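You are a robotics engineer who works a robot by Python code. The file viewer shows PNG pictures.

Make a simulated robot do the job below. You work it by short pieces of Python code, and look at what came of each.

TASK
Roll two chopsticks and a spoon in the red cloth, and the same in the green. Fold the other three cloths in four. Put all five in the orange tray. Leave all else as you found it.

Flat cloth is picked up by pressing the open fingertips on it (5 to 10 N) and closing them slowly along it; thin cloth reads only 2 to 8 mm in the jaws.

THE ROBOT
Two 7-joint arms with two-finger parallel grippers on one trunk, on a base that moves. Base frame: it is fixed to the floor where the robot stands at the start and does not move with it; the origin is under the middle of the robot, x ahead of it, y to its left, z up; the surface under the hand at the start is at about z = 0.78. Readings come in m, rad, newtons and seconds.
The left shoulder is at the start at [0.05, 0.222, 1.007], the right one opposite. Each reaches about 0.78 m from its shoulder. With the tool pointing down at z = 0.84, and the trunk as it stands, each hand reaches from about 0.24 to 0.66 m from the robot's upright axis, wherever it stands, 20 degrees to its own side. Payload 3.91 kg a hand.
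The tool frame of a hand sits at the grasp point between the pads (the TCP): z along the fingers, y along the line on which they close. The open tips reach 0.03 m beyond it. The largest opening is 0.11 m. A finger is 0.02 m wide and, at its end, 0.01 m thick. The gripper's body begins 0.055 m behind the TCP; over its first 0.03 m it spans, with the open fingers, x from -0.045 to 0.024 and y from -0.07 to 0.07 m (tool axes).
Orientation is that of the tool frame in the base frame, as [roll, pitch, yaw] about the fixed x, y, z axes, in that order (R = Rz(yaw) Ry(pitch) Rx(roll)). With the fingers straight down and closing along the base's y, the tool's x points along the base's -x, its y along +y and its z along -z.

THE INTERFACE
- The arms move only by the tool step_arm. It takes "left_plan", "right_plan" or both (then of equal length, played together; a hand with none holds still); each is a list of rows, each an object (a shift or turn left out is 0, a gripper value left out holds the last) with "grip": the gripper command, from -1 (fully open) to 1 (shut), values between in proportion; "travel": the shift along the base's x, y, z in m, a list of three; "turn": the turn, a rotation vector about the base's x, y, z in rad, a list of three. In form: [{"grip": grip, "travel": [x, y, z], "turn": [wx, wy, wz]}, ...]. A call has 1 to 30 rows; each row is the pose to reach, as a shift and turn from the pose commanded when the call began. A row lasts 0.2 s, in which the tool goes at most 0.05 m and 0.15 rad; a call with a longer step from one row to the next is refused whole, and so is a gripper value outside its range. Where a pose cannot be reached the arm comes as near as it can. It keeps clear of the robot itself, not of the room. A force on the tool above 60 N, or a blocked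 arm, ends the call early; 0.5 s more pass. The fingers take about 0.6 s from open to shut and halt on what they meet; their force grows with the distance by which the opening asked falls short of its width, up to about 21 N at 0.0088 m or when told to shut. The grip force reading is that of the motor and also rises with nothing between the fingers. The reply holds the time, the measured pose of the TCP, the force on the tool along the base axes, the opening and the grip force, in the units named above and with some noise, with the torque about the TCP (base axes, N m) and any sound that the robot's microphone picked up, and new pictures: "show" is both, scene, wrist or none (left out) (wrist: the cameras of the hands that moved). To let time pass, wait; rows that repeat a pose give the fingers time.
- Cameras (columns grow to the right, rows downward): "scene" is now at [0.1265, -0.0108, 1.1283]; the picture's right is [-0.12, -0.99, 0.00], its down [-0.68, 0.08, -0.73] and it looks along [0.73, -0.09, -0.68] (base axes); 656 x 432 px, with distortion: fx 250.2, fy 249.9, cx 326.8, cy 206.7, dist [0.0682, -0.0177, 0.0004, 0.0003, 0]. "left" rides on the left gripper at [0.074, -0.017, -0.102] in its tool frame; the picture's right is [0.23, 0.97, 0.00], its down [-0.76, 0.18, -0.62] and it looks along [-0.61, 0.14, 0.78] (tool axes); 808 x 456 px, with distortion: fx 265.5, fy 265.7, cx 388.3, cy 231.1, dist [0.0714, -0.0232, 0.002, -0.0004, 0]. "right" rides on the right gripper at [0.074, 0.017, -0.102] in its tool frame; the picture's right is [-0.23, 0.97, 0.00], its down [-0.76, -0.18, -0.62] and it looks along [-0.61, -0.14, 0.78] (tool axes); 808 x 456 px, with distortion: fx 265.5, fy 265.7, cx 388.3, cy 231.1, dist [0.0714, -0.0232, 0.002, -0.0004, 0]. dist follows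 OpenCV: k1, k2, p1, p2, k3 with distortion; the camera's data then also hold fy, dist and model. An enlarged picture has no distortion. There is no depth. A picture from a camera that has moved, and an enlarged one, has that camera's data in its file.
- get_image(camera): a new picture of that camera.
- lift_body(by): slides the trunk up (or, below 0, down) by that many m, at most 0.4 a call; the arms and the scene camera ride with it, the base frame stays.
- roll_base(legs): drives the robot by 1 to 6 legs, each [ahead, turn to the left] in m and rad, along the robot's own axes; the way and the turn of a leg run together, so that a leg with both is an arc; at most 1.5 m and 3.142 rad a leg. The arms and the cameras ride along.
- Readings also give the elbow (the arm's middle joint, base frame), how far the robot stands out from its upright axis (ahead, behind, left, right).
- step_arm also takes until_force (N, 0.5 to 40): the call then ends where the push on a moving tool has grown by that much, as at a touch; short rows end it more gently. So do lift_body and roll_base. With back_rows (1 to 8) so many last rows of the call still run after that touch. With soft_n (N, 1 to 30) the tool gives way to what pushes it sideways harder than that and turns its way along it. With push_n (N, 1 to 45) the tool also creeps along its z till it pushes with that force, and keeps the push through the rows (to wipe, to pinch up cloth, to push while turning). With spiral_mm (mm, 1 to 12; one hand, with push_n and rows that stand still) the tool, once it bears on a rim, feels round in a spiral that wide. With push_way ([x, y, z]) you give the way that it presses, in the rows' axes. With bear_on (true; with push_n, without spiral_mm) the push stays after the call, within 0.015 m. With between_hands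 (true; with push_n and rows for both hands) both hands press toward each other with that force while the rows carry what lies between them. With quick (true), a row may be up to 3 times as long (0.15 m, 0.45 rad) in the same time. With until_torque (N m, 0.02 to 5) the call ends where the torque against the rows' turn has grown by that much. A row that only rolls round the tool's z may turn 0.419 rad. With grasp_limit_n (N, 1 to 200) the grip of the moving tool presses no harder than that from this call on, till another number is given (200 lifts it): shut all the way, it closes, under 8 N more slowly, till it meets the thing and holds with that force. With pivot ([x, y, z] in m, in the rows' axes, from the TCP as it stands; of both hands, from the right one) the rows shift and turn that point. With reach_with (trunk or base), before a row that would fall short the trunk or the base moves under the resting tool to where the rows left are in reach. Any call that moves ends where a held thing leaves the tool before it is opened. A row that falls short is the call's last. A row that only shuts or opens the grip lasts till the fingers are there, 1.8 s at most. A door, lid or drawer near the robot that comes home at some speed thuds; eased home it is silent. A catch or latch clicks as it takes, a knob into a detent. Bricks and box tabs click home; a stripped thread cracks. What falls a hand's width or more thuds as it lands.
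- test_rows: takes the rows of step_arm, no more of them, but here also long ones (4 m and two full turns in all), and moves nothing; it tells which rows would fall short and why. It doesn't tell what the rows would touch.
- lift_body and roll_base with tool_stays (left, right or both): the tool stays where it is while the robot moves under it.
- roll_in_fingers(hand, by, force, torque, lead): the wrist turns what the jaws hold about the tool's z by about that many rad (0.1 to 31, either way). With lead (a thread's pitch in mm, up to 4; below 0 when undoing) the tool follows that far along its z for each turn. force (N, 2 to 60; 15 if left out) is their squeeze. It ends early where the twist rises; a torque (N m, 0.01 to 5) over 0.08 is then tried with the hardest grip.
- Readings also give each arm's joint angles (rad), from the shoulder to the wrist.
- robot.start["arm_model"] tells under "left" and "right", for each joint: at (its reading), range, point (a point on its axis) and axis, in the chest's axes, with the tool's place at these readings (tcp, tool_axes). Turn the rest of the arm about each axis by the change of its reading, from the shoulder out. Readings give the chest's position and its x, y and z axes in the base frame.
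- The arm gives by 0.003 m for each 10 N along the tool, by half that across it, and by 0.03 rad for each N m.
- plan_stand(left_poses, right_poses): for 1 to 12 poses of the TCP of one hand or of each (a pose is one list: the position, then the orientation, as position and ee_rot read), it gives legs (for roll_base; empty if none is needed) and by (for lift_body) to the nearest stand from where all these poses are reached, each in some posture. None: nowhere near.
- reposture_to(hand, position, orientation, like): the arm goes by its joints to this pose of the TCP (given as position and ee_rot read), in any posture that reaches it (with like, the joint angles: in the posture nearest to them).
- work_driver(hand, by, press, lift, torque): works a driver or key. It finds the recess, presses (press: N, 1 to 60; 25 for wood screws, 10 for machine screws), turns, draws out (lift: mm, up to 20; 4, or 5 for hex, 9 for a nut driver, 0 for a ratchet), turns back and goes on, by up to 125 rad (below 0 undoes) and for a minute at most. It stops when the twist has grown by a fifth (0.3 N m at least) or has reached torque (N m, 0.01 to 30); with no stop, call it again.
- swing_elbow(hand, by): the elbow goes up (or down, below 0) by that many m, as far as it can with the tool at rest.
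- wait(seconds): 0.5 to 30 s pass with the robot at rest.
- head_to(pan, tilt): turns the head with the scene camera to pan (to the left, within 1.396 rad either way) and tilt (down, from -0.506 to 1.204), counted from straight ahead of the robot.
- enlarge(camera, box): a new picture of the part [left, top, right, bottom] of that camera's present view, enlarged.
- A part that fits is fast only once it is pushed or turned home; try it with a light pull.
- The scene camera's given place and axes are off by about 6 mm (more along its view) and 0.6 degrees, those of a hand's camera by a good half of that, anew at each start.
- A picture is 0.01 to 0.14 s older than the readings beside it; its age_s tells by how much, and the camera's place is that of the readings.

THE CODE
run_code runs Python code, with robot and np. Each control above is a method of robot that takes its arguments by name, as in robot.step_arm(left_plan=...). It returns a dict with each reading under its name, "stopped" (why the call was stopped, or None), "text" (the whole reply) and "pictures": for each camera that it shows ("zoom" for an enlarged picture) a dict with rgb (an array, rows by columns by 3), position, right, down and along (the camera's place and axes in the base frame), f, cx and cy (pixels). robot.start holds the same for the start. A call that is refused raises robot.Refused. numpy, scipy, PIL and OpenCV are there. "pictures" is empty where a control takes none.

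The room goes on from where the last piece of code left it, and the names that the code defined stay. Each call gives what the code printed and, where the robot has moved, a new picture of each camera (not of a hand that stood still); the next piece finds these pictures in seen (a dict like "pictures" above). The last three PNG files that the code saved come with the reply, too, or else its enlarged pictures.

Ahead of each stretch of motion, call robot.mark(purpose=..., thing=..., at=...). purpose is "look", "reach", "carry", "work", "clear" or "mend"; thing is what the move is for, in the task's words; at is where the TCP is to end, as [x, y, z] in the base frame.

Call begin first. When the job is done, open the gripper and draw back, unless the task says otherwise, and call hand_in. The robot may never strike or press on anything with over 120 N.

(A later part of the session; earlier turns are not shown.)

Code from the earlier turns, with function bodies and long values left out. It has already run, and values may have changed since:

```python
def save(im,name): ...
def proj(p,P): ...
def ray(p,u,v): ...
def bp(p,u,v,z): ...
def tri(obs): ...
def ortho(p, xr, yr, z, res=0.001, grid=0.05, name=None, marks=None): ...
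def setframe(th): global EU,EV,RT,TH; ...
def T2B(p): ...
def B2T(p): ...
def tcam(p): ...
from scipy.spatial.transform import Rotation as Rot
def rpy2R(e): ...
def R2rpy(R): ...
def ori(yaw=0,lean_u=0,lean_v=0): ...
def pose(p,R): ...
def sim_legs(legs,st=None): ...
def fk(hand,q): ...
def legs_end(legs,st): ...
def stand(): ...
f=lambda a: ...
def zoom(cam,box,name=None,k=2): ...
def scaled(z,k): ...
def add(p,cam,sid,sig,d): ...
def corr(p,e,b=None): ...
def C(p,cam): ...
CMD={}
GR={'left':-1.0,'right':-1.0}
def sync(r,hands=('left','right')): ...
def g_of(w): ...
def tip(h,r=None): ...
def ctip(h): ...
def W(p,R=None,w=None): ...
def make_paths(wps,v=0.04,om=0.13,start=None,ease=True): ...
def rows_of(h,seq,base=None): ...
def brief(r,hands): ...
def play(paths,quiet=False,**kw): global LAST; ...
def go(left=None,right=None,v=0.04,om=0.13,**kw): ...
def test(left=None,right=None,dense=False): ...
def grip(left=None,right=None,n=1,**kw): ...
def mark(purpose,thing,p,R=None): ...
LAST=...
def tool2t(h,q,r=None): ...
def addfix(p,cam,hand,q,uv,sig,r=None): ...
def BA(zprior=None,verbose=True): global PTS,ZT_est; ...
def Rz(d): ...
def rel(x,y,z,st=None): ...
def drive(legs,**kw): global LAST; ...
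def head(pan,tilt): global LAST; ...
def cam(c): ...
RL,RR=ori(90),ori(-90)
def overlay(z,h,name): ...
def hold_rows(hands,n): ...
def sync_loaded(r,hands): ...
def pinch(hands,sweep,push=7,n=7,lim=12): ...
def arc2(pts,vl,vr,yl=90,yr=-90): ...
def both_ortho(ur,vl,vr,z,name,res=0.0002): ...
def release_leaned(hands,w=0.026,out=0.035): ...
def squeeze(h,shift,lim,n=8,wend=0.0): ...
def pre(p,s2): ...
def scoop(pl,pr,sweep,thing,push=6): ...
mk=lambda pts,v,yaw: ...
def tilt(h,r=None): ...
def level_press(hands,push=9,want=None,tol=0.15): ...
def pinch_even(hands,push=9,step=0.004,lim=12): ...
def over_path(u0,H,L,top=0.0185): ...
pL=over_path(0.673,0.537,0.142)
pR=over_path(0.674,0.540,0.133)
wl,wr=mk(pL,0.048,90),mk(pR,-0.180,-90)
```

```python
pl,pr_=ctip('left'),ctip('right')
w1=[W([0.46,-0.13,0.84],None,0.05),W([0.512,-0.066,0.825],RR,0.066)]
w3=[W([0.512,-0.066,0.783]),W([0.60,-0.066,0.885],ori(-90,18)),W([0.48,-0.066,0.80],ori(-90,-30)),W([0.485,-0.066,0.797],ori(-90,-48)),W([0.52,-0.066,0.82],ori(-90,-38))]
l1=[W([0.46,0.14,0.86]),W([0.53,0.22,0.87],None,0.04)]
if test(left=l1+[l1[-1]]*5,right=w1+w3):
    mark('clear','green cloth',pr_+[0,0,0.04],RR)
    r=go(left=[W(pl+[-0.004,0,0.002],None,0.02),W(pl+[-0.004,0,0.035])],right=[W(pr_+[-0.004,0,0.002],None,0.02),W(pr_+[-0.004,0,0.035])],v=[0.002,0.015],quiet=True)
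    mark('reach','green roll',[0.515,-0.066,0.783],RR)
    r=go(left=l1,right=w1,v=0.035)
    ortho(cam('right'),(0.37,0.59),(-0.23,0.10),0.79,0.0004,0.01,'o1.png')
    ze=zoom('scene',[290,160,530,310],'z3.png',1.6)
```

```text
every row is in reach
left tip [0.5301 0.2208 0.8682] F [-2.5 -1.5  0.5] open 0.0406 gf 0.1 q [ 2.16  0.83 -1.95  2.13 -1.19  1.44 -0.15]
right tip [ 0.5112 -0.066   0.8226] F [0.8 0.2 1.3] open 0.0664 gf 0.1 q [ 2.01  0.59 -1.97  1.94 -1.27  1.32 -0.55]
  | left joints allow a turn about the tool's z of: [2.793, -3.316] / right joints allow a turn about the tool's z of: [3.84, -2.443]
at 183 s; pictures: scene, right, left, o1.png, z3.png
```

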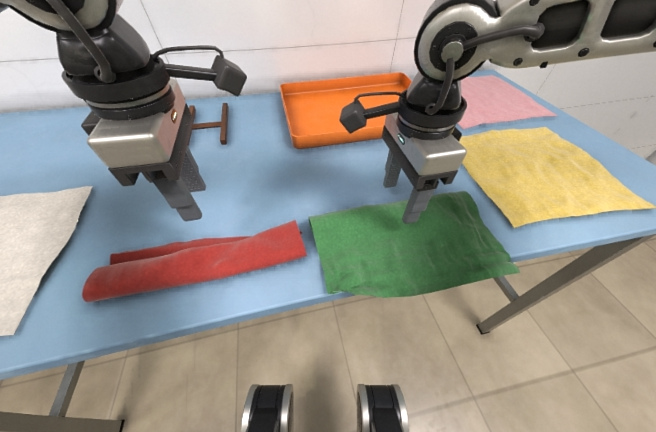

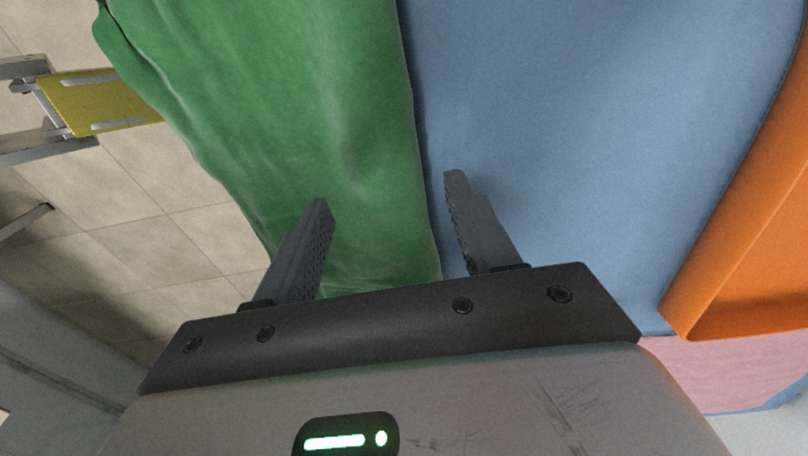

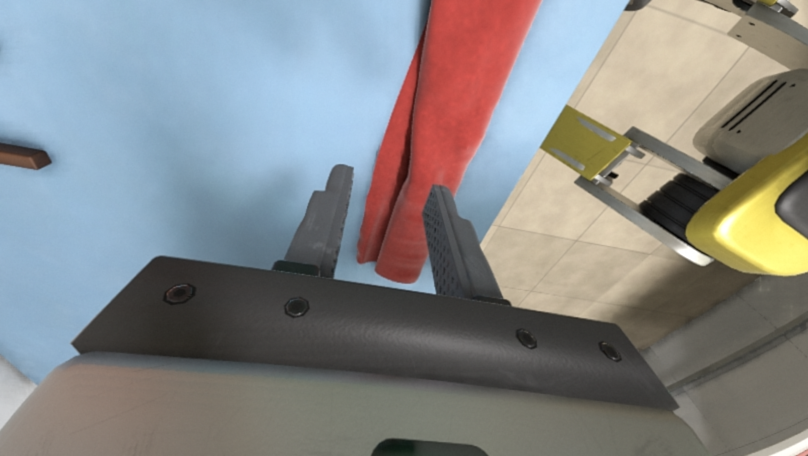

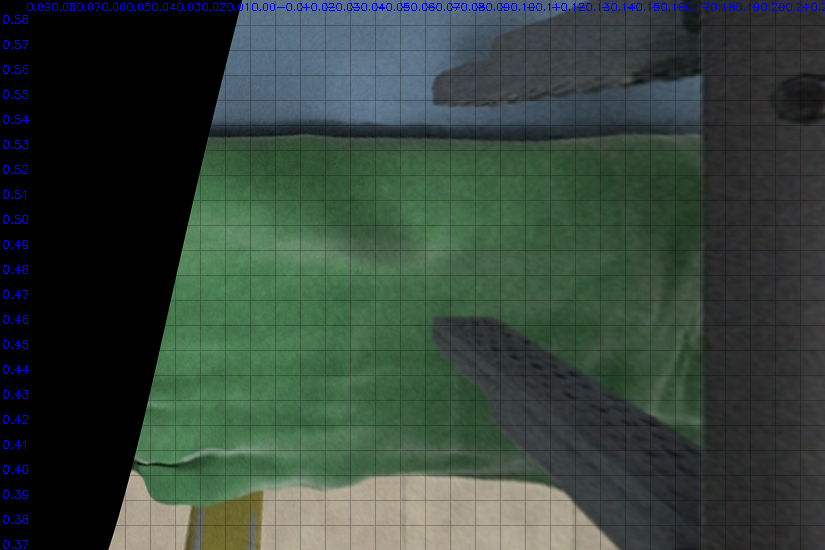

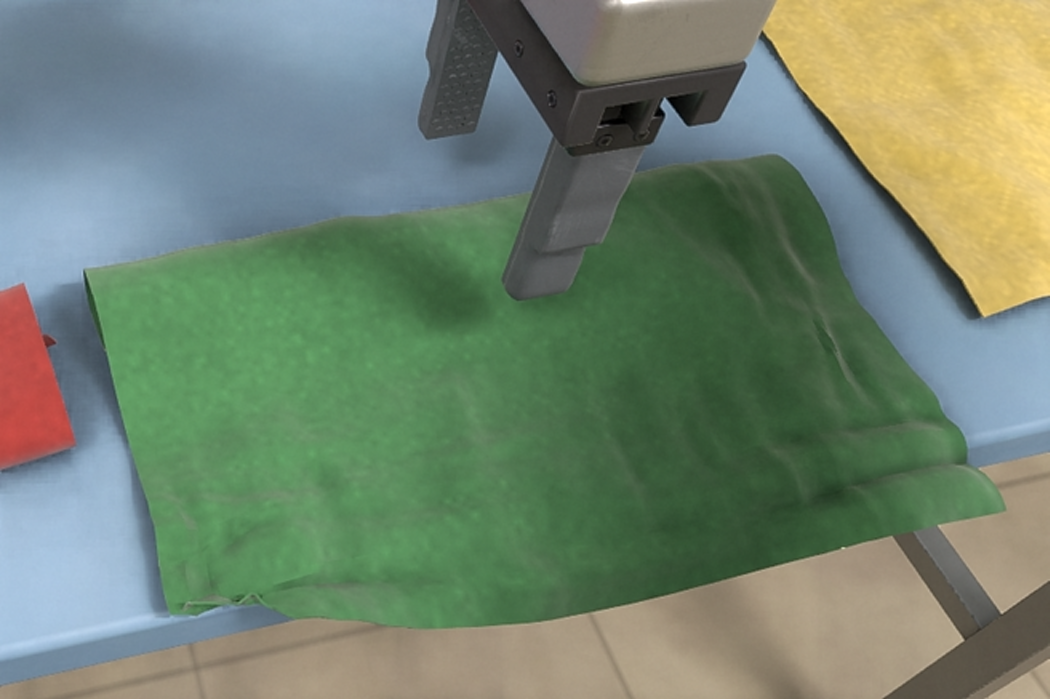

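```python
r=go(right=[W([0.5125,-0.066,0.80]),W([0.5125,-0.066,0.7838])],v=[0.015,0.008],quiet=True)
mark('work','green roll',[0.515,-0.066,0.783],RR)
r=squeeze('right',[0.004,0,-0.0005],6)
if 0.012<r['right_opening']<0.035:
    wr=[W([0.525,-0.066,0.815],ori(-90,3)),W([0.565,-0.068,0.865],ori(-90,10)),W([0.615,-0.07,0.885],ori(-90,18))]
    r=go(right=wr,v=[0.012,0.02,0.02])
ze=zoom('scene',[280,90,520,250],'z3.png',1.6)
```

```text
right tip [ 0.5154 -0.0667  0.7812] F [0.7 0.5 2.9] open 0.0154 gf 5.0 q [ 1.94  0.57 -2.03  1.93 -1.35  1.24 -0.54]
  | right joints allow a turn about the tool's z of: [3.665, -2.443]
right tip [ 0.6145 -0.0702  0.8824] F [ 0.6 -0.   0.3] open 0.0154 gf 4.7 q [ 2.07  0.54 -1.93  1.75 -1.42  1.23 -0.62]
  | right joints allow a turn about the tool's z of: [3.665, -2.269]
at 192 s; pictures: scene, right, z3.png
```

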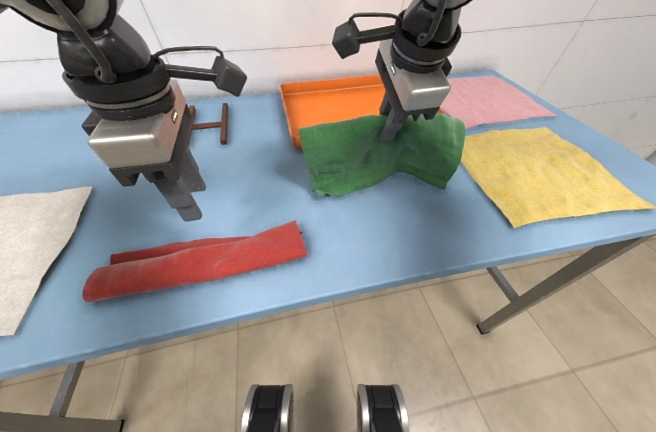

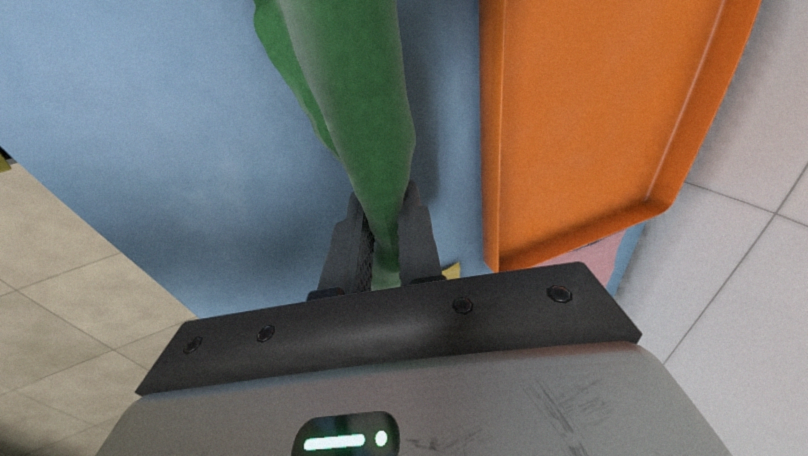

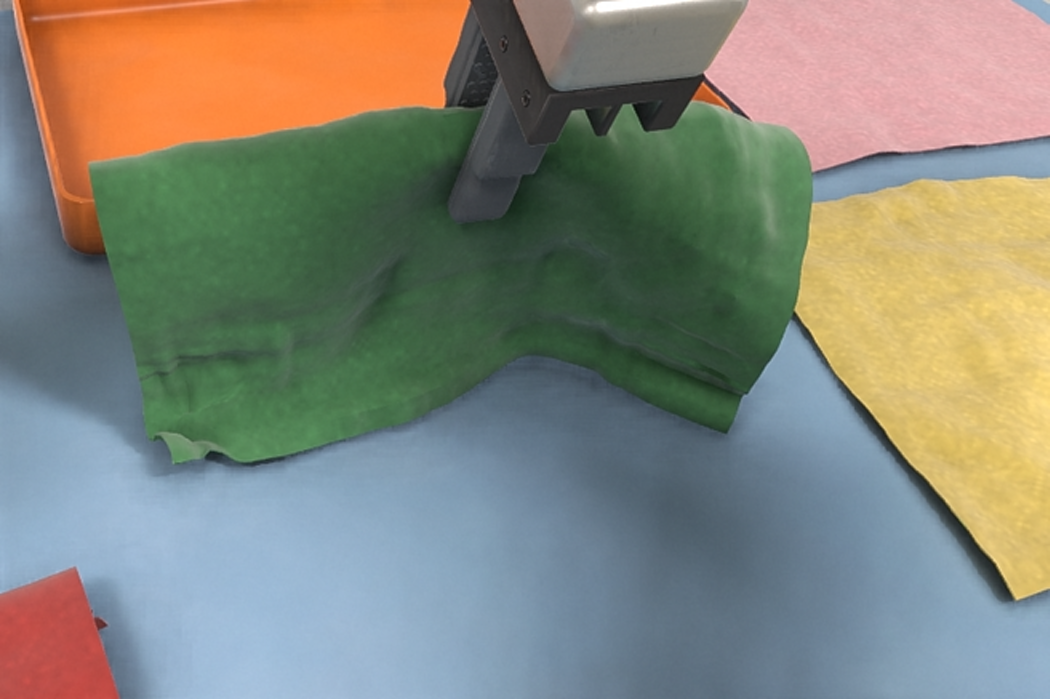

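```python
w2=[W([0.592,-0.07,0.867],ori(-90,17)),W([0.54,-0.07,0.843],ori(-90,8)),W([0.50,-0.07,0.816],ori(-90,-12)),W([0.482,-0.07,0.802],ori(-90,-30)),W([0.486,-0.07,0.7975],ori(-90,-48))]
if test(right=w2):
    r=go(right=w2,v=0.016,om=0.1)
    ze=zoom('scene',[290,160,520,290],'z3.png',1.6)
    ortho(cam('right'),(0.42,0.62),(-0.22,0.10),0.785,0.0004,0.01,'o1.png')
```

```text
every row is in reach
right tip [ 0.4849 -0.0703  0.7952] F [-0.1  0.3  1.2] open 0.0146 gf 5.8 q [ 1.7   0.28 -2.02  1.22 -0.8   1.91 -0.92]
  | right joints allow a turn about the tool's z of: [4.189, -2.094]
at 196 s; pictures: scene, right, z3.png, o1.png
```

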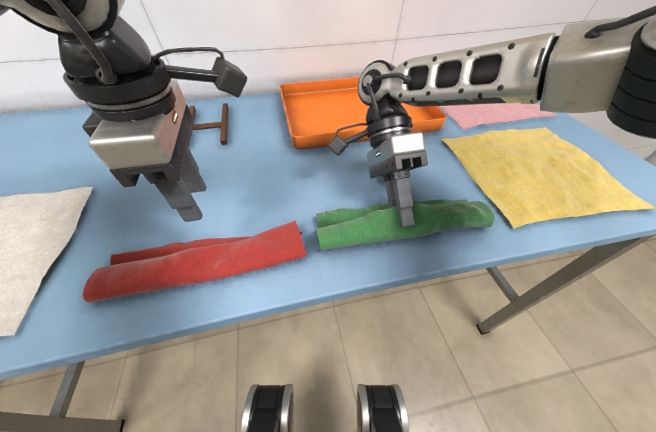

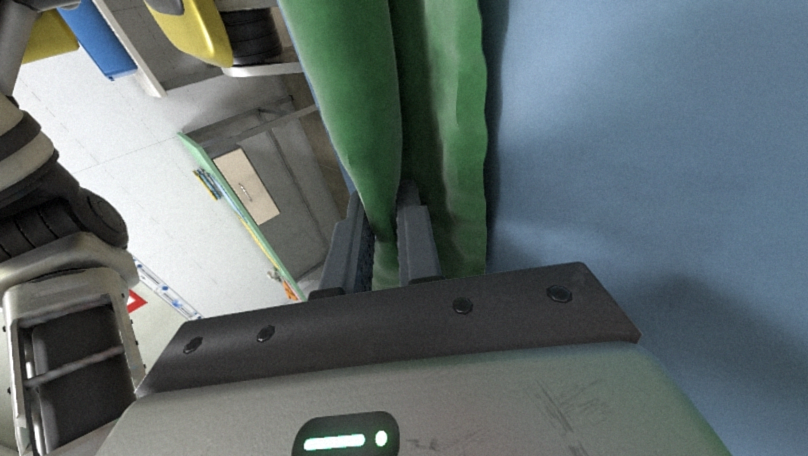

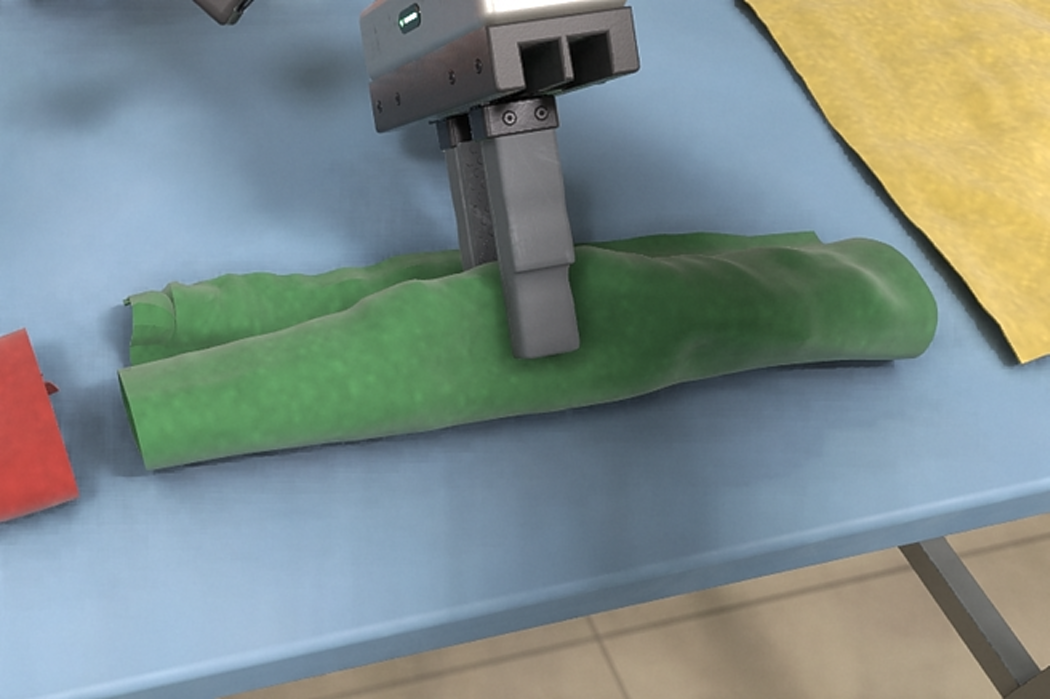

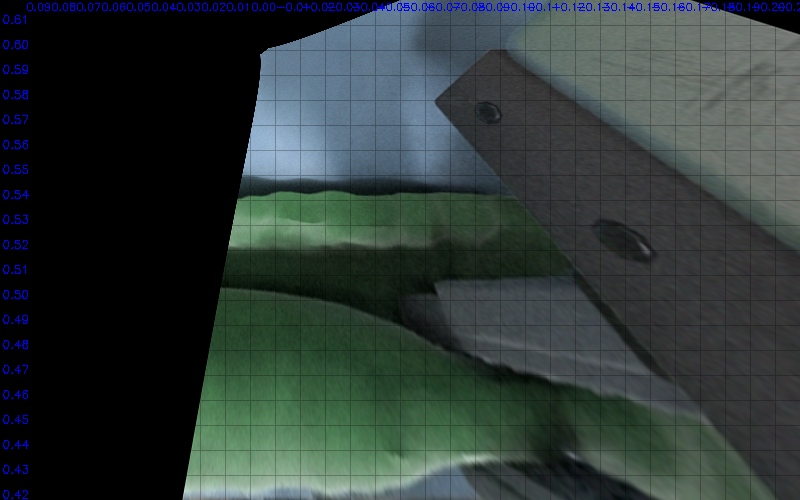

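```python
p=ctip('right'); y=np.array([-np.cos(np.radians(48)),0,np.sin(np.radians(48))])
p1=p+y*0.0105
wr=[W(p1,None,0.038),W(p1+[0.022,0,0.005],ori(-90,-43)),W(p1+[0.042,0,0.024],ori(-90,-33)),W(p1+[0.045,0,0.05],ori(-90,-15))]
if test(right=wr):
    mark('clear','green roll',wr[-1][0],wr[-1][1])
    r=go(right=wr,v=[0.003,0.007,0.012,0.02],om=0.1)
    ze=zoom('scene',[290,160,520,290],'z3.png',1.6)
    ortho(cam('right'),(0.42,0.62),(-0.22,0.10),0.785,0.0004,0.01,'o1.png')
```

```text
every row is in reach
right tip [ 0.5232 -0.0702  0.8526] F [ 2.6 -1.8  2.2] open 0.0384 gf 0.2 q [ 1.98  0.46 -1.94  1.61 -1.01  1.58 -0.77]
  | right joints allow a turn about the tool's z of: [4.014, -2.269]
at 199 s; pictures: scene, right, z3.png, o1.png
```

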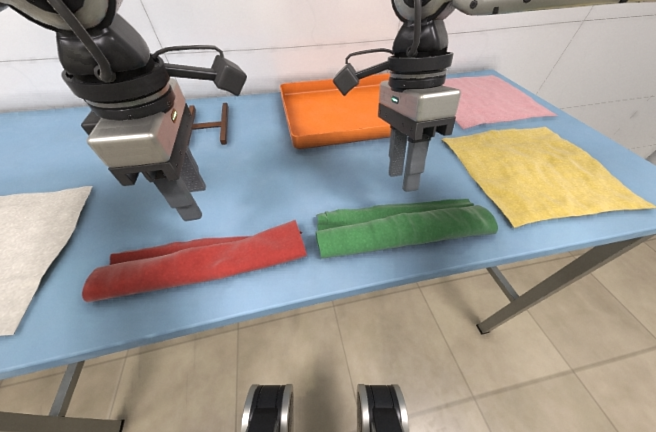

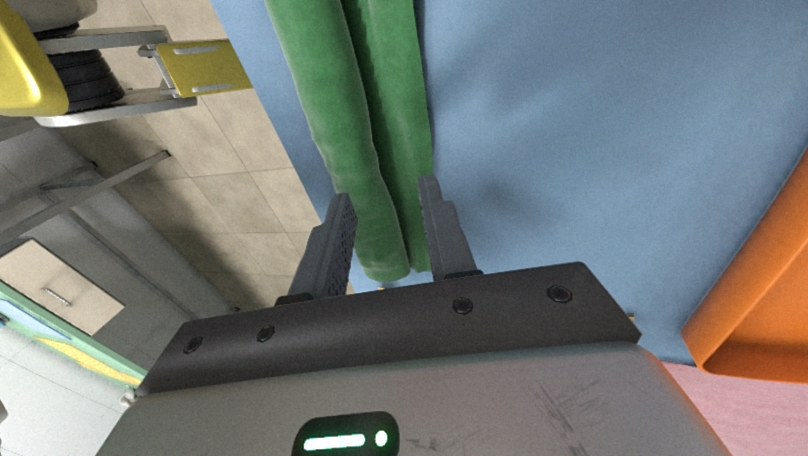

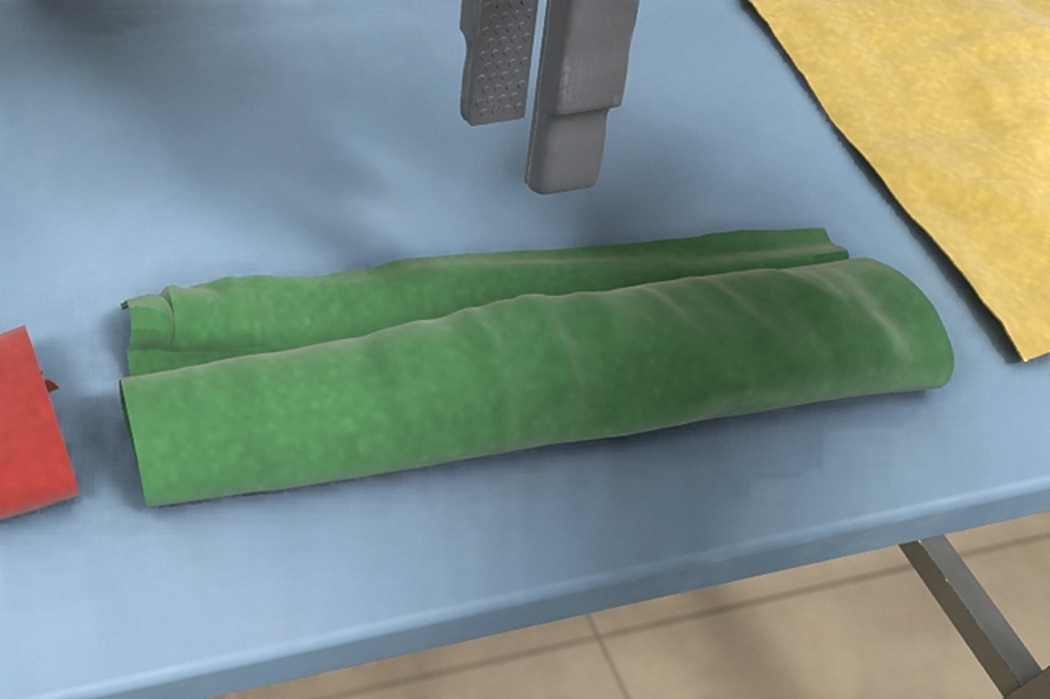

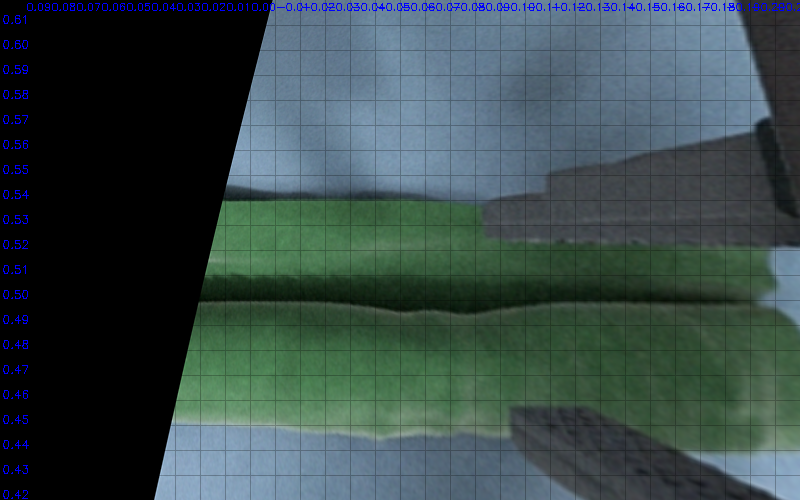

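```python
mark('reach','green roll',[0.466,-0.066,0.797],RR)
r=go(right=[W([0.485,-0.066,0.835],ori(-90,0),0.015),W([0.466,-0.066,0.803],ori(-90,6),0.0)],v=[0.02,0.012])
mark('work','green roll',[0.53,-0.066,0.797],RR)
r=play(hold_rows(['right'],6),push_n=3); sync_loaded(r,['right'])
ze=zoom('scene',[290,160,520,290],'z3.png',1.6)
```

```text
right tip [ 0.465  -0.0665  0.8002] F [-0.4 -0.2  1. ] open 0.0112 gf 0.0 q [ 2.06  0.68 -2.05  2.23 -1.46  1.2  -0.34]
  | right joints allow a turn about the tool's z of: [3.491, -2.618]
right tip [ 0.466  -0.0661  0.7968] F [-0.2 -1.5  1.6] open 0.0 gf 1.1 q [ 2.05  0.68 -2.05  2.22 -1.47  1.19 -0.33]
  | right joints allow a turn about the tool's z of: [3.316, -2.618]
at 202 s; pictures: scene, right, z3.png
```

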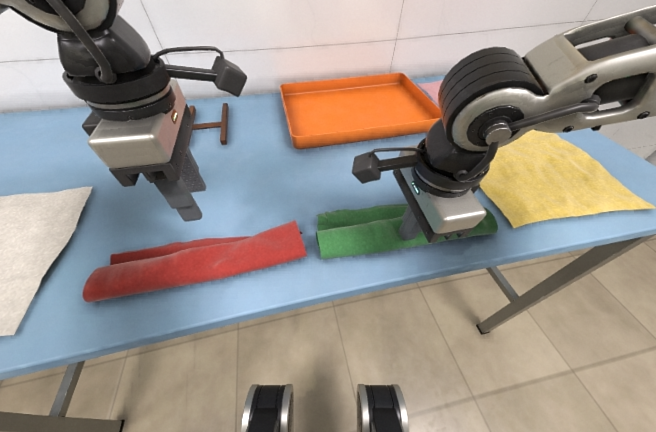

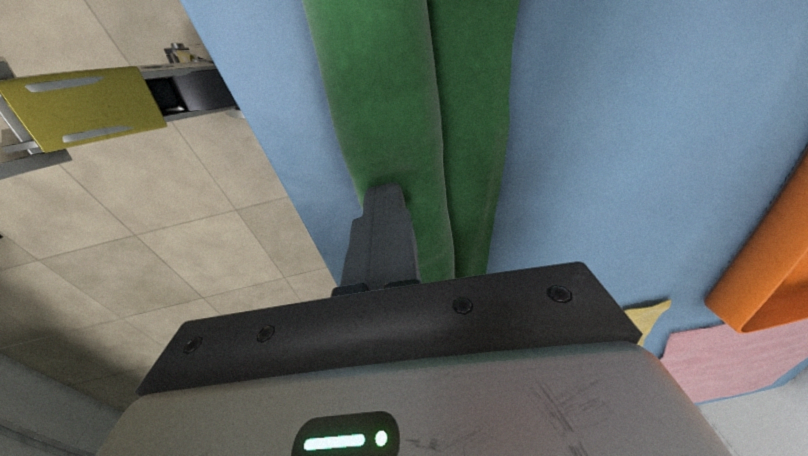

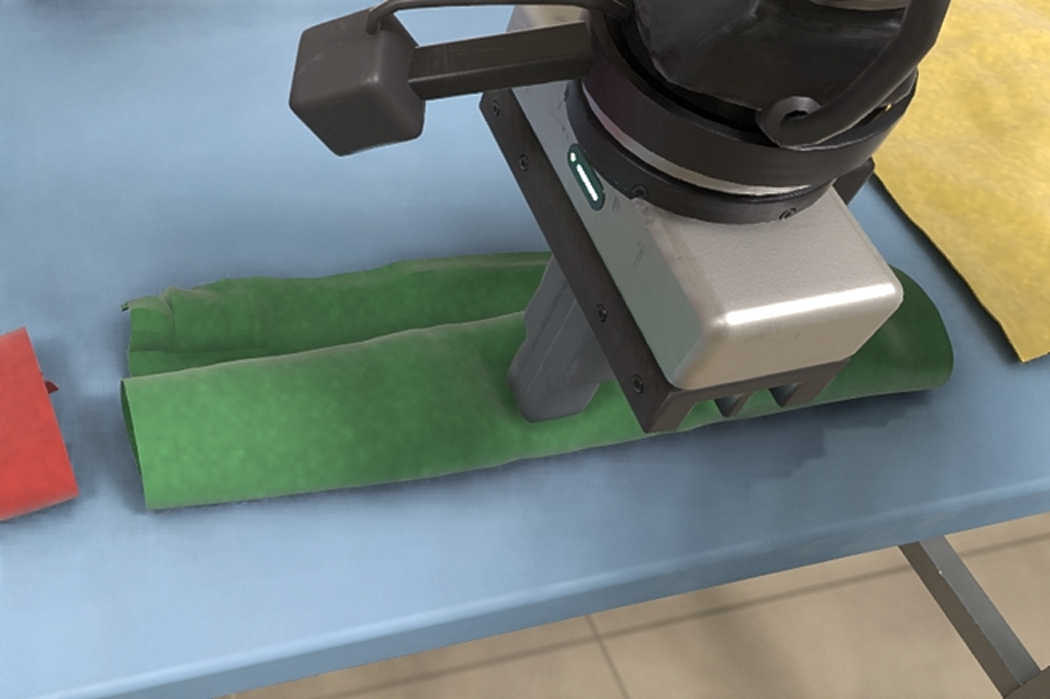

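```python
ortho(cam('right'),(0.43,0.59),(-0.16,0.04),0.785,0.0003,0.01,'o1.png')
p=ctip('right')
r=go(right=[W(p+[0.025,0,0])],v=0.003,push_n=3); sync_loaded(r,['right'])
ortho(cam('right'),(0.43,0.59),(-0.16,0.04),0.785,0.0003,0.01,'o2.png')
ze=zoom('scene',[290,160,520,290],'z3.png',1.6)
```

```text
right tip [ 0.4905 -0.0666  0.7973] F [ 0.9 -1.2  2.1] open 0.0 gf 1.4 q [ 2.02  0.65 -2.04  2.13 -1.45  1.2  -0.4 ]
  | right joints allow a turn about the tool's z of: [3.491, -2.618]
at 205 s; pictures: scene, right, o1.png, o2.png, z3.png
```

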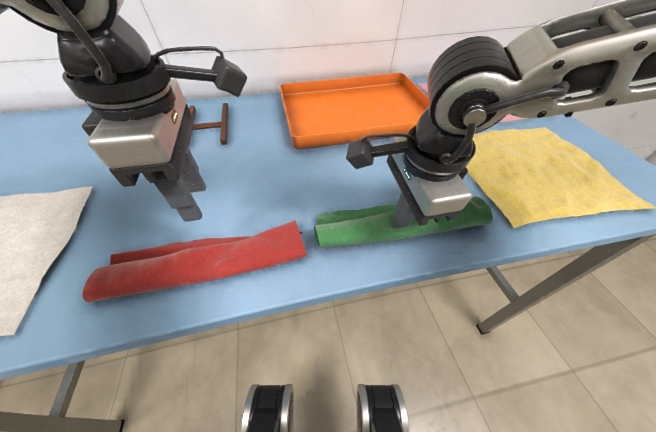

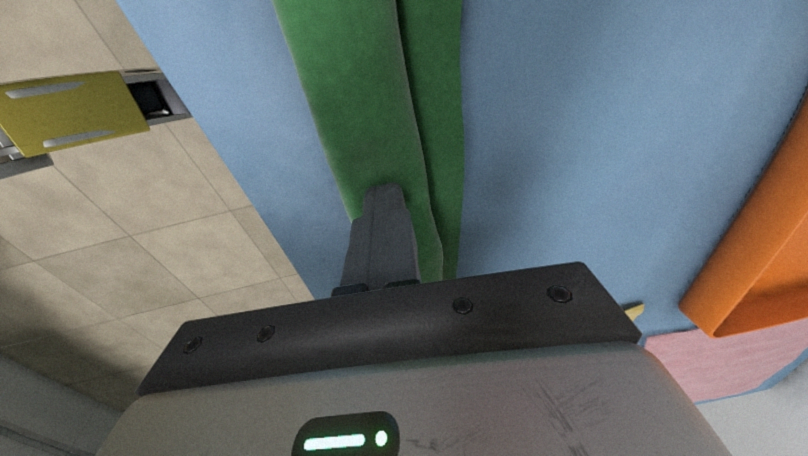

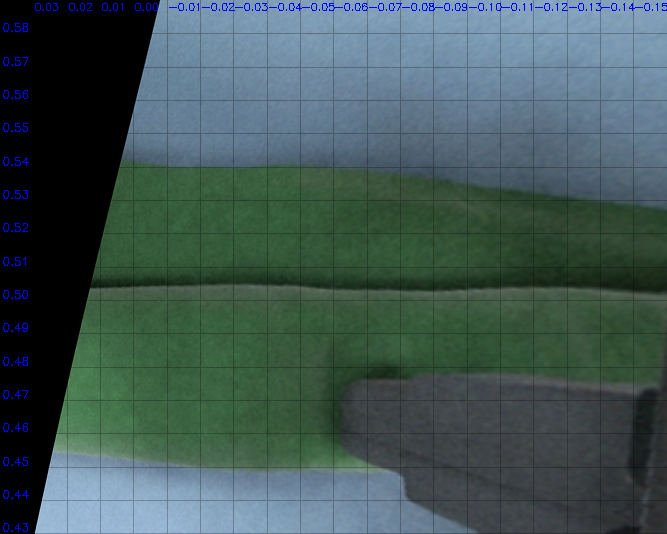

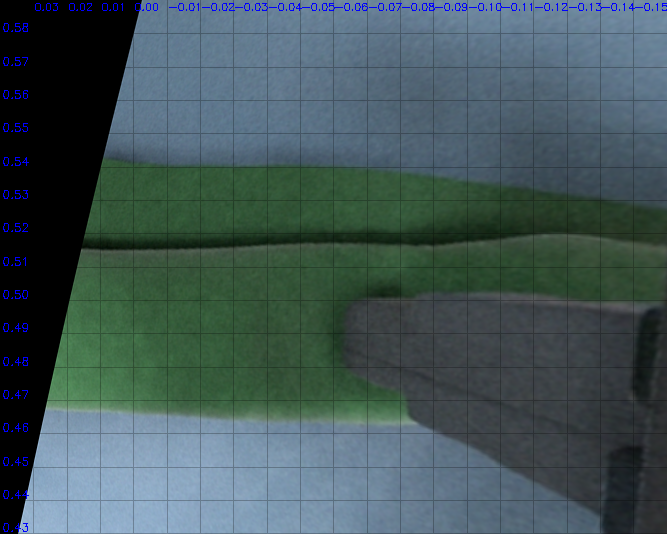

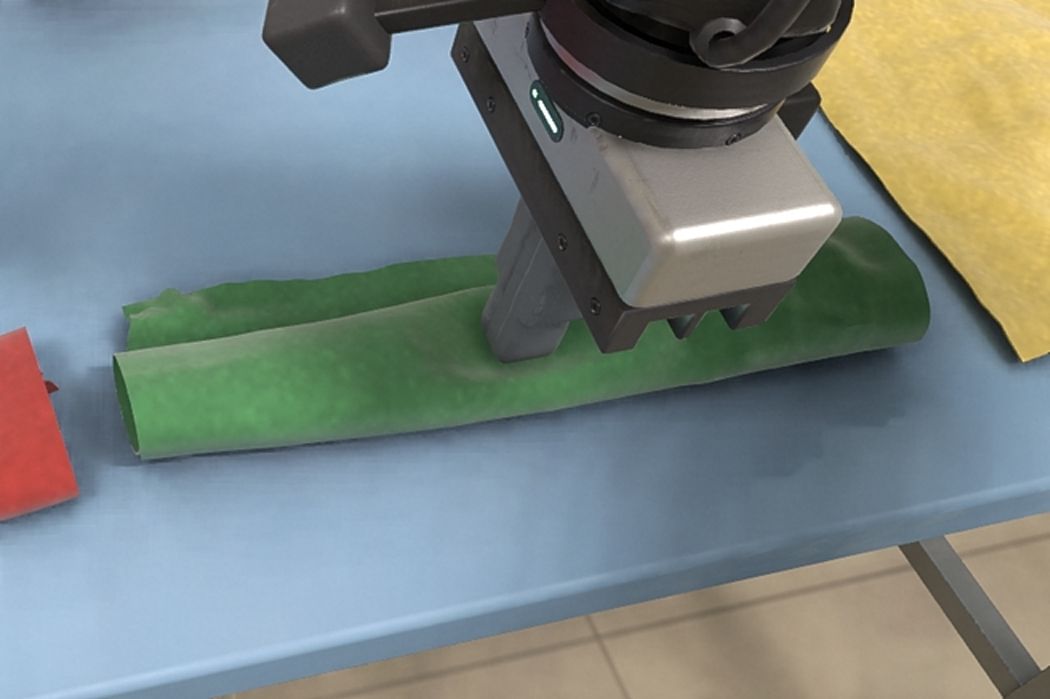

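```python
p=ctip('right')
r=go(right=[W(p+[0.033,0,0])],v=0.004,push_n=2.5); sync_loaded(r,['right'])
p=ctip('right')
r=go(right=[W(p+[0.0,0,0.018]),W([0.499,-0.066,0.818])],v=0.012,quiet=True)
ortho(cam('right'),(0.45,0.61),(-0.16,0.04),0.785,0.0003,0.01,'o2.png')
ze=zoom('scene',[290,160,520,290],'z3.png',1.6)
```

```text
right tip [ 0.524  -0.0665  0.7988] F [1.8 0.8 1.3] open 0.0 gf 0.6 q [ 1.99  0.6  -2.02  1.99 -1.42  1.21 -0.48]
  | right joints allow a turn about the tool's z of: [3.665, -2.443]
at 208 s; pictures: scene, right, o2.png, z3.png
```

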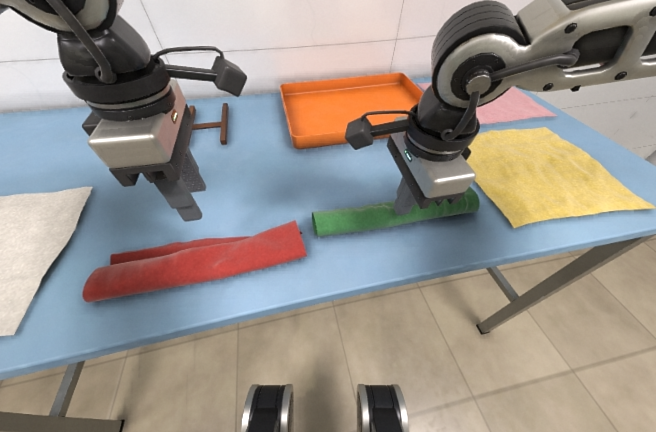

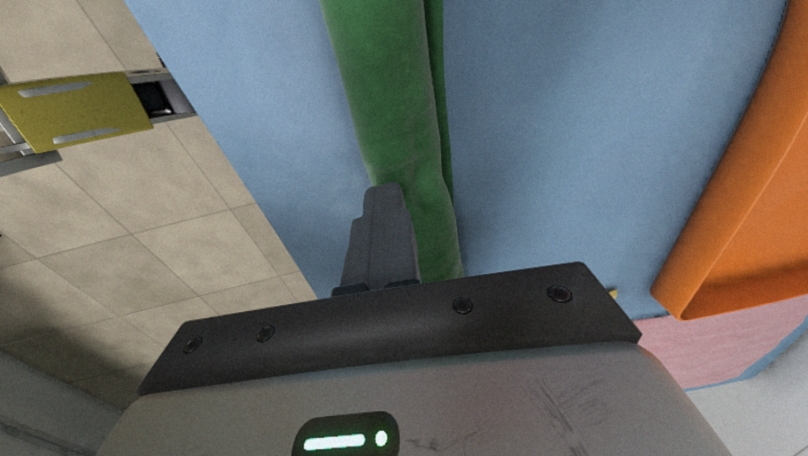

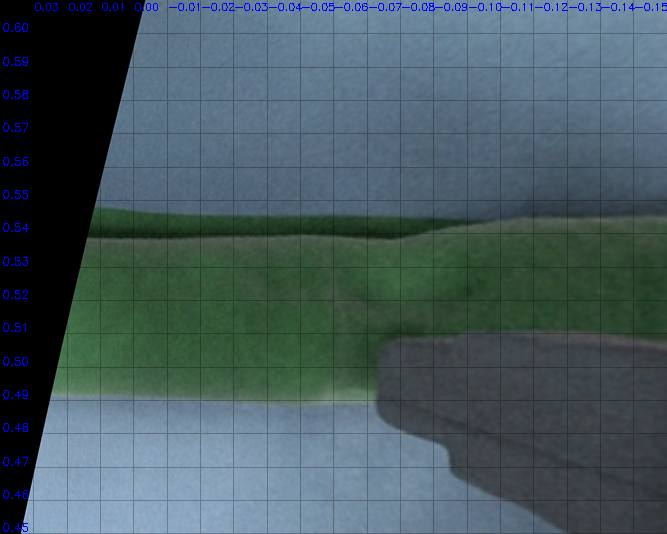

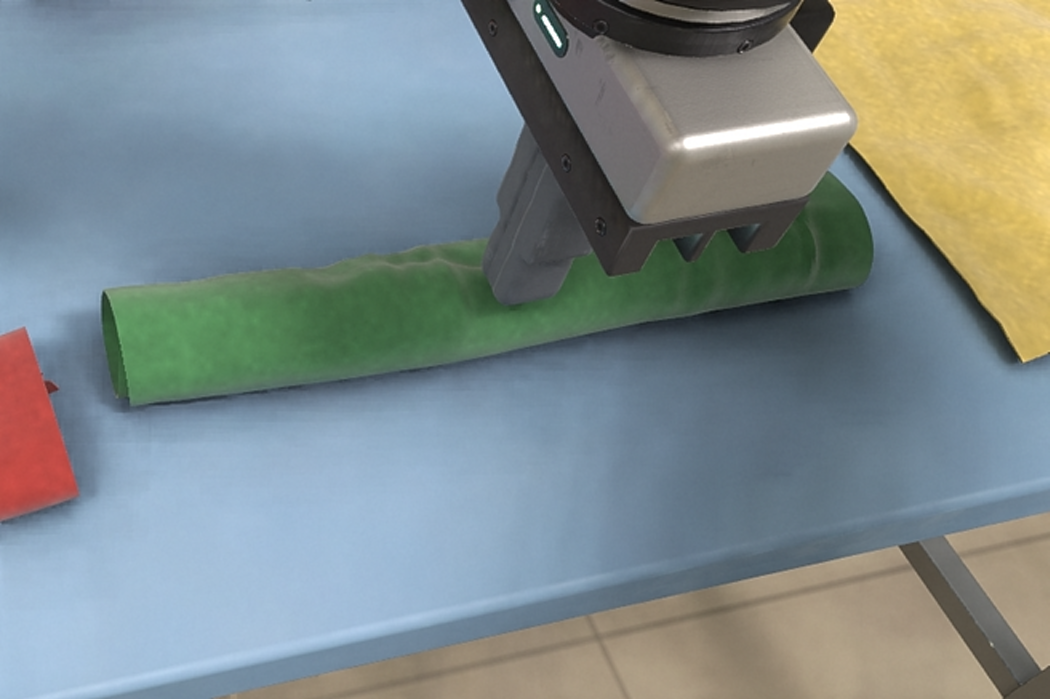

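```python
ortho(cam('left'),(0.43,0.59),(0.14,0.40),0.79,0.0003,0.01,'o1.png')
mark('reach','red roll',[0.473,0.24,0.797],RL)
wl=[W([0.49,0.235,0.835],ori(90,6),0.0),W([0.473,0.24,0.801])]
wr=[W([0.502,-0.066,0.813]),W([0.505,-0.066,0.7995])]
r=go(left=wl,right=wr,v=[0.015,0.01])
mark('work','red and green rolls',[0.555,-0.066,0.797],RR)
r=play(hold_rows(['left','right'],4),push_n=3); sync_loaded(r,['left','right'])
r=go(left=[W(ctip('left')+[0.052,0,0])],right=[W(ctip('right')+[0.05,0,0])],v=0.004,push_n=2.5); sync_loaded(r,['left','right'])
a=ortho(cam('left'),(0.45,0.61),(0.14,0.34),0.785,0.0003,0.01);b=ortho(cam('right'),(0.45,0.61),(-0.16,0.04),0.785,0.0003,0.01);save(np.hstack([a,b]),'o2.png')
ze=zoom('scene',[60,150,520,320],'z3.png',2)
```

```text
left tip [0.4732 0.2407 0.7992] F [-0.9 -0.2  2. ] open 0.0 gf 2.1 q [ 2.11  0.9  -2.08  2.49 -1.52  1.29  0.16]
right tip [ 0.5043 -0.0659  0.7993] F [1.8 1.  2.2] open 0.0 gf 0.9 q [ 2.    0.63 -2.01  2.07 -1.44  1.22 -0.43]
  | left joints allow a turn about the tool's z of: [3.142, -2.793] / right joints allow a turn about the tool's z of: [3.665, -2.443]
left tip [0.4734 0.2407 0.7988] F [-1.3 -0.1  1.9] open 0.0 gf 2.3 q [ 2.11  0.9  -2.08  2.49 -1.53  1.29  0.16]
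right tip [ 0.5041 -0.0658  0.7991] F [1.9 0.2 2. ] open 0.0 gf 1.1 q [ 2.    0.63 -2.01  2.07 -1.44  1.22 -0.43]
  | left joints allow a turn about the tool's z of: [3.142, -2.793] / right joints allow a turn about the tool's z of: [3.665, -2.443]
left tip [0.5255 0.2408 0.7939] F [-0.5 -0.3  0.1] open 0.0 gf 1.6 q [ 2.06  0.9  -2.08  2.31 -1.53  1.29 -0.01]
right tip [ 0.5547 -0.0661  0.7962] F [0.8 0.4 1.6] open 0.0 gf 1.8 q [ 1.94  0.55 -1.99  1.85 -1.41  1.23 -0.56]
  | left joints allow a turn about the tool's z of: [2.967, -2.967] / right joints allow a turn about the tool's z of: [3.84, -2.443]
at 215 s; pictures: scene, right, left, o1.png, o2.png, z3.png
```

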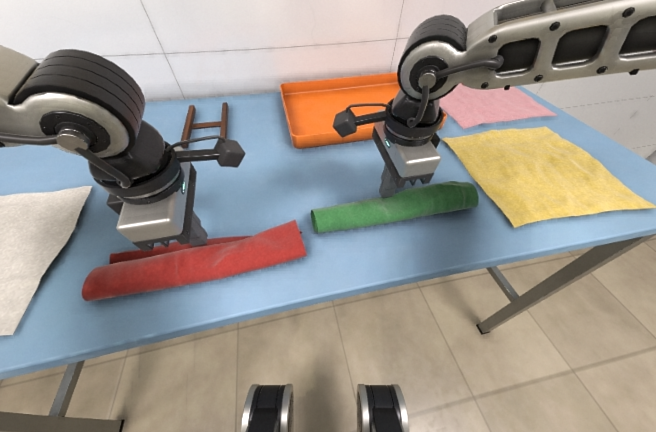

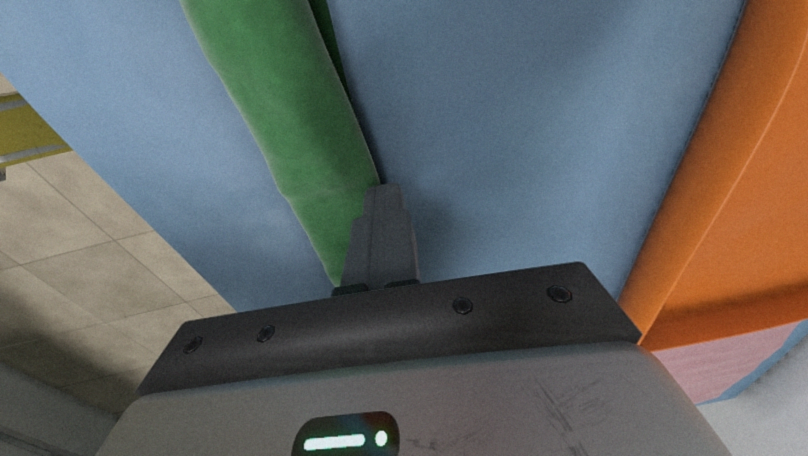

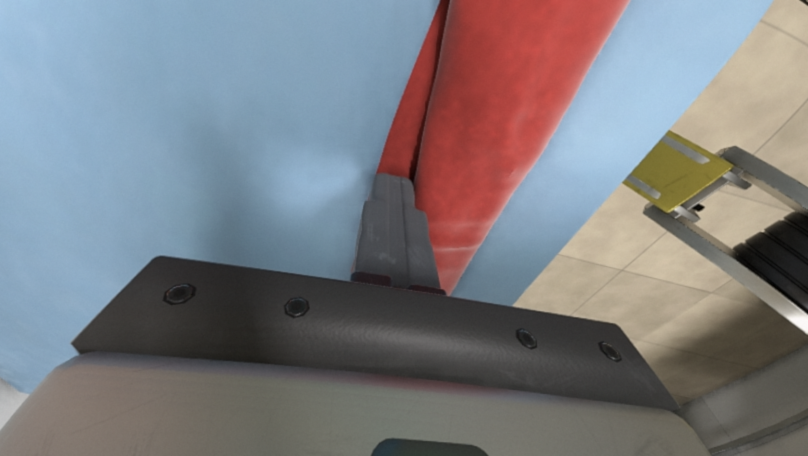

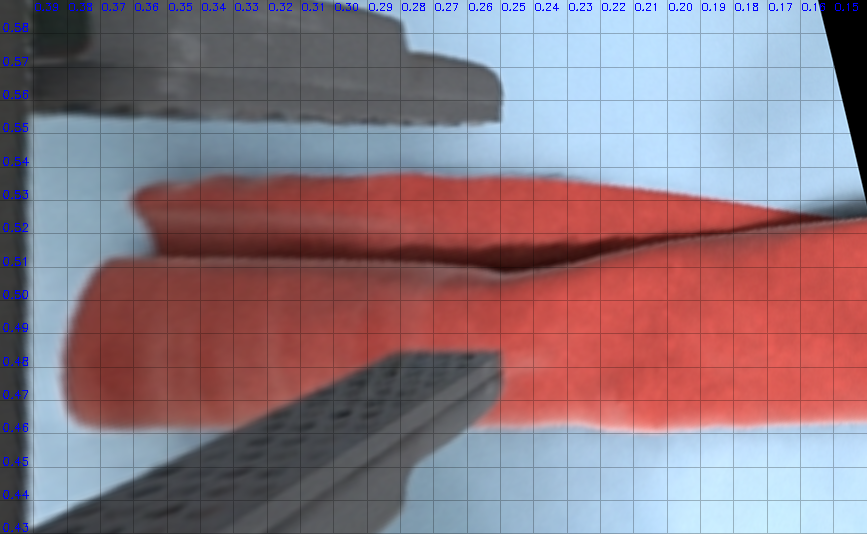

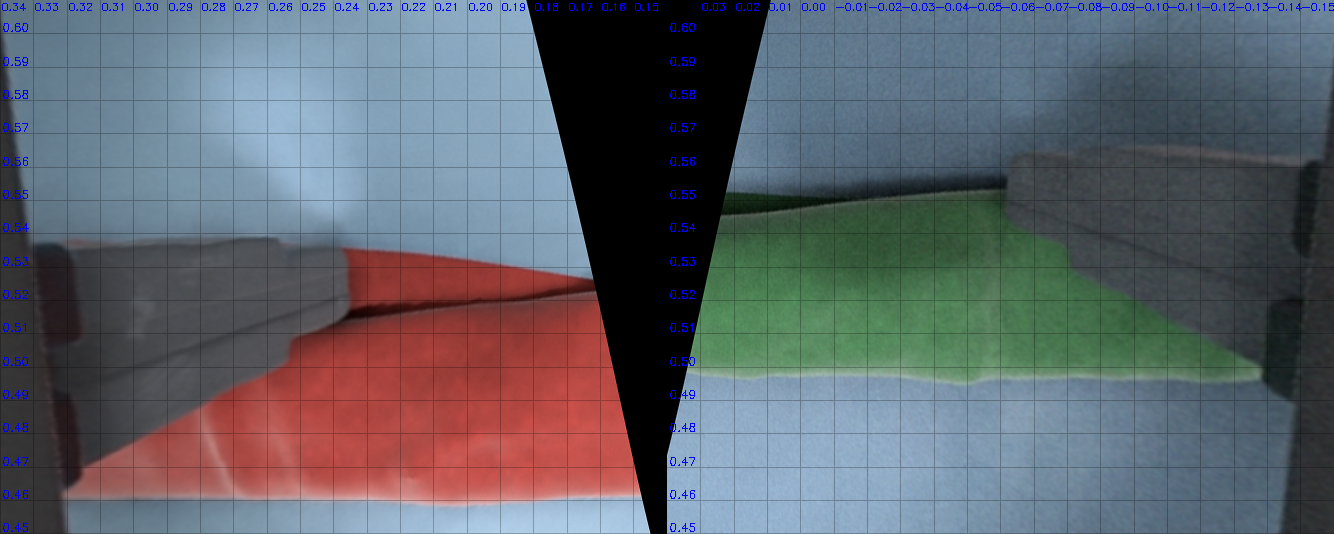

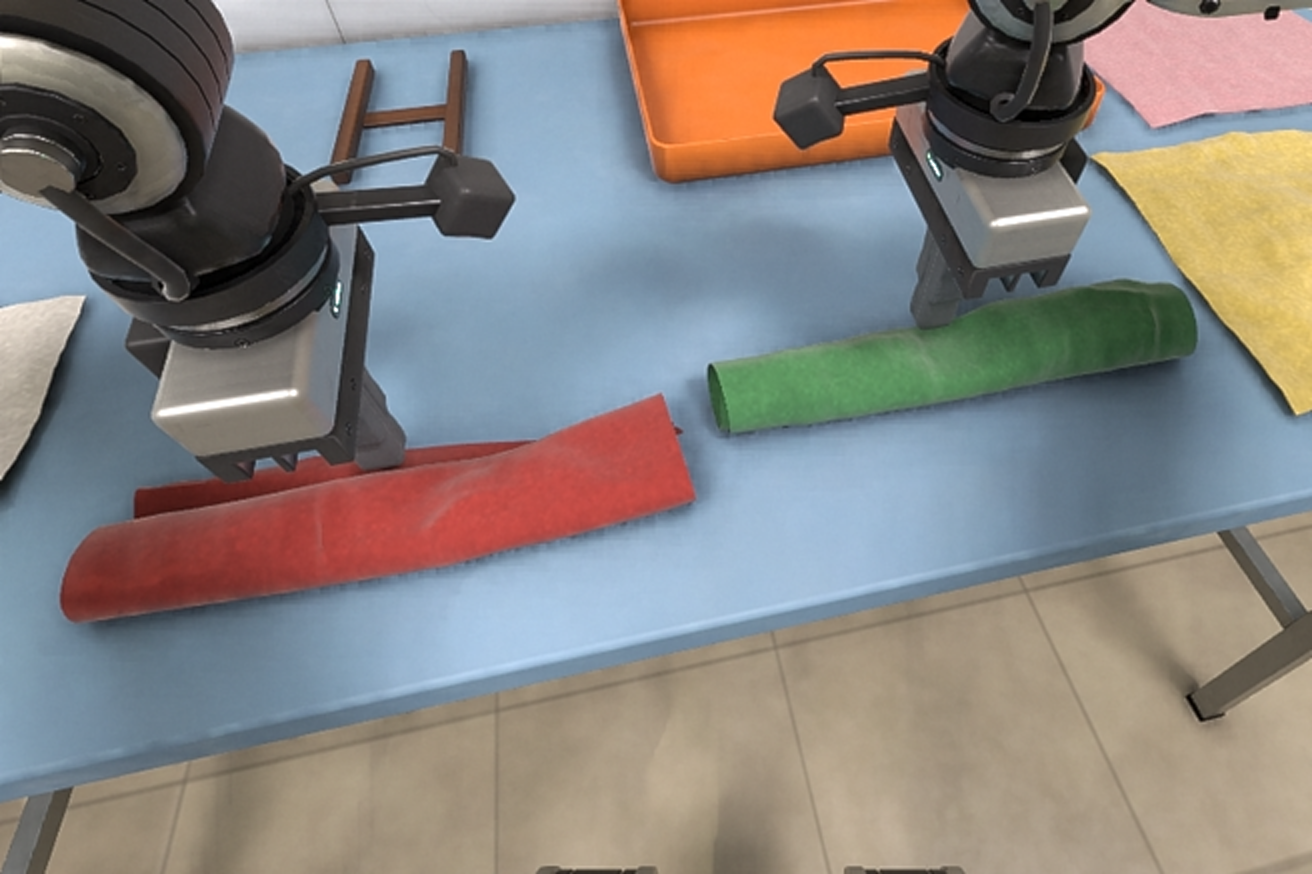

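```python
mark('reach','red and green rolls',[0.512,-0.066,0.795],RR)
pl,pr_=ctip('left'),ctip('right')
wl=[W([pl[0]-0.002,0.24,0.815]),W([0.48,0.24,0.815]),W([0.474,0.24,0.796])]
wr=[W([pr_[0]-0.002,-0.066,0.818]),W([0.518,-0.066,0.818]),W([0.512,-0.066,0.797])]
r=go(left=wl,right=wr,v=[0.015,0.02,0.01],quiet=True)
mark('work','red and green rolls',[0.56,-0.066,0.795],RR)
r=play(hold_rows(['left','right'],6),push_n=5); sync_loaded(r,['left','right'])
```

```text
left tip [0.4742 0.2399 0.7926] F [0.5 0.8 2.5] open 0.0 gf 1.8 q [ 2.07  0.89 -2.07  2.48 -1.56  1.29  0.17]
right tip [ 0.5132 -0.0654  0.7899] F [ 1.9 -1.   5.8] open 0.0 gf 1.0 q [ 1.95  0.62 -2.    2.04 -1.47  1.22 -0.44]
  | left joints allow a turn about the tool's z of: [3.142, -2.793] / right joints allow a turn about the tool's z of: [3.665, -2.443]
at 219 s; pictures: scene, right, left
```

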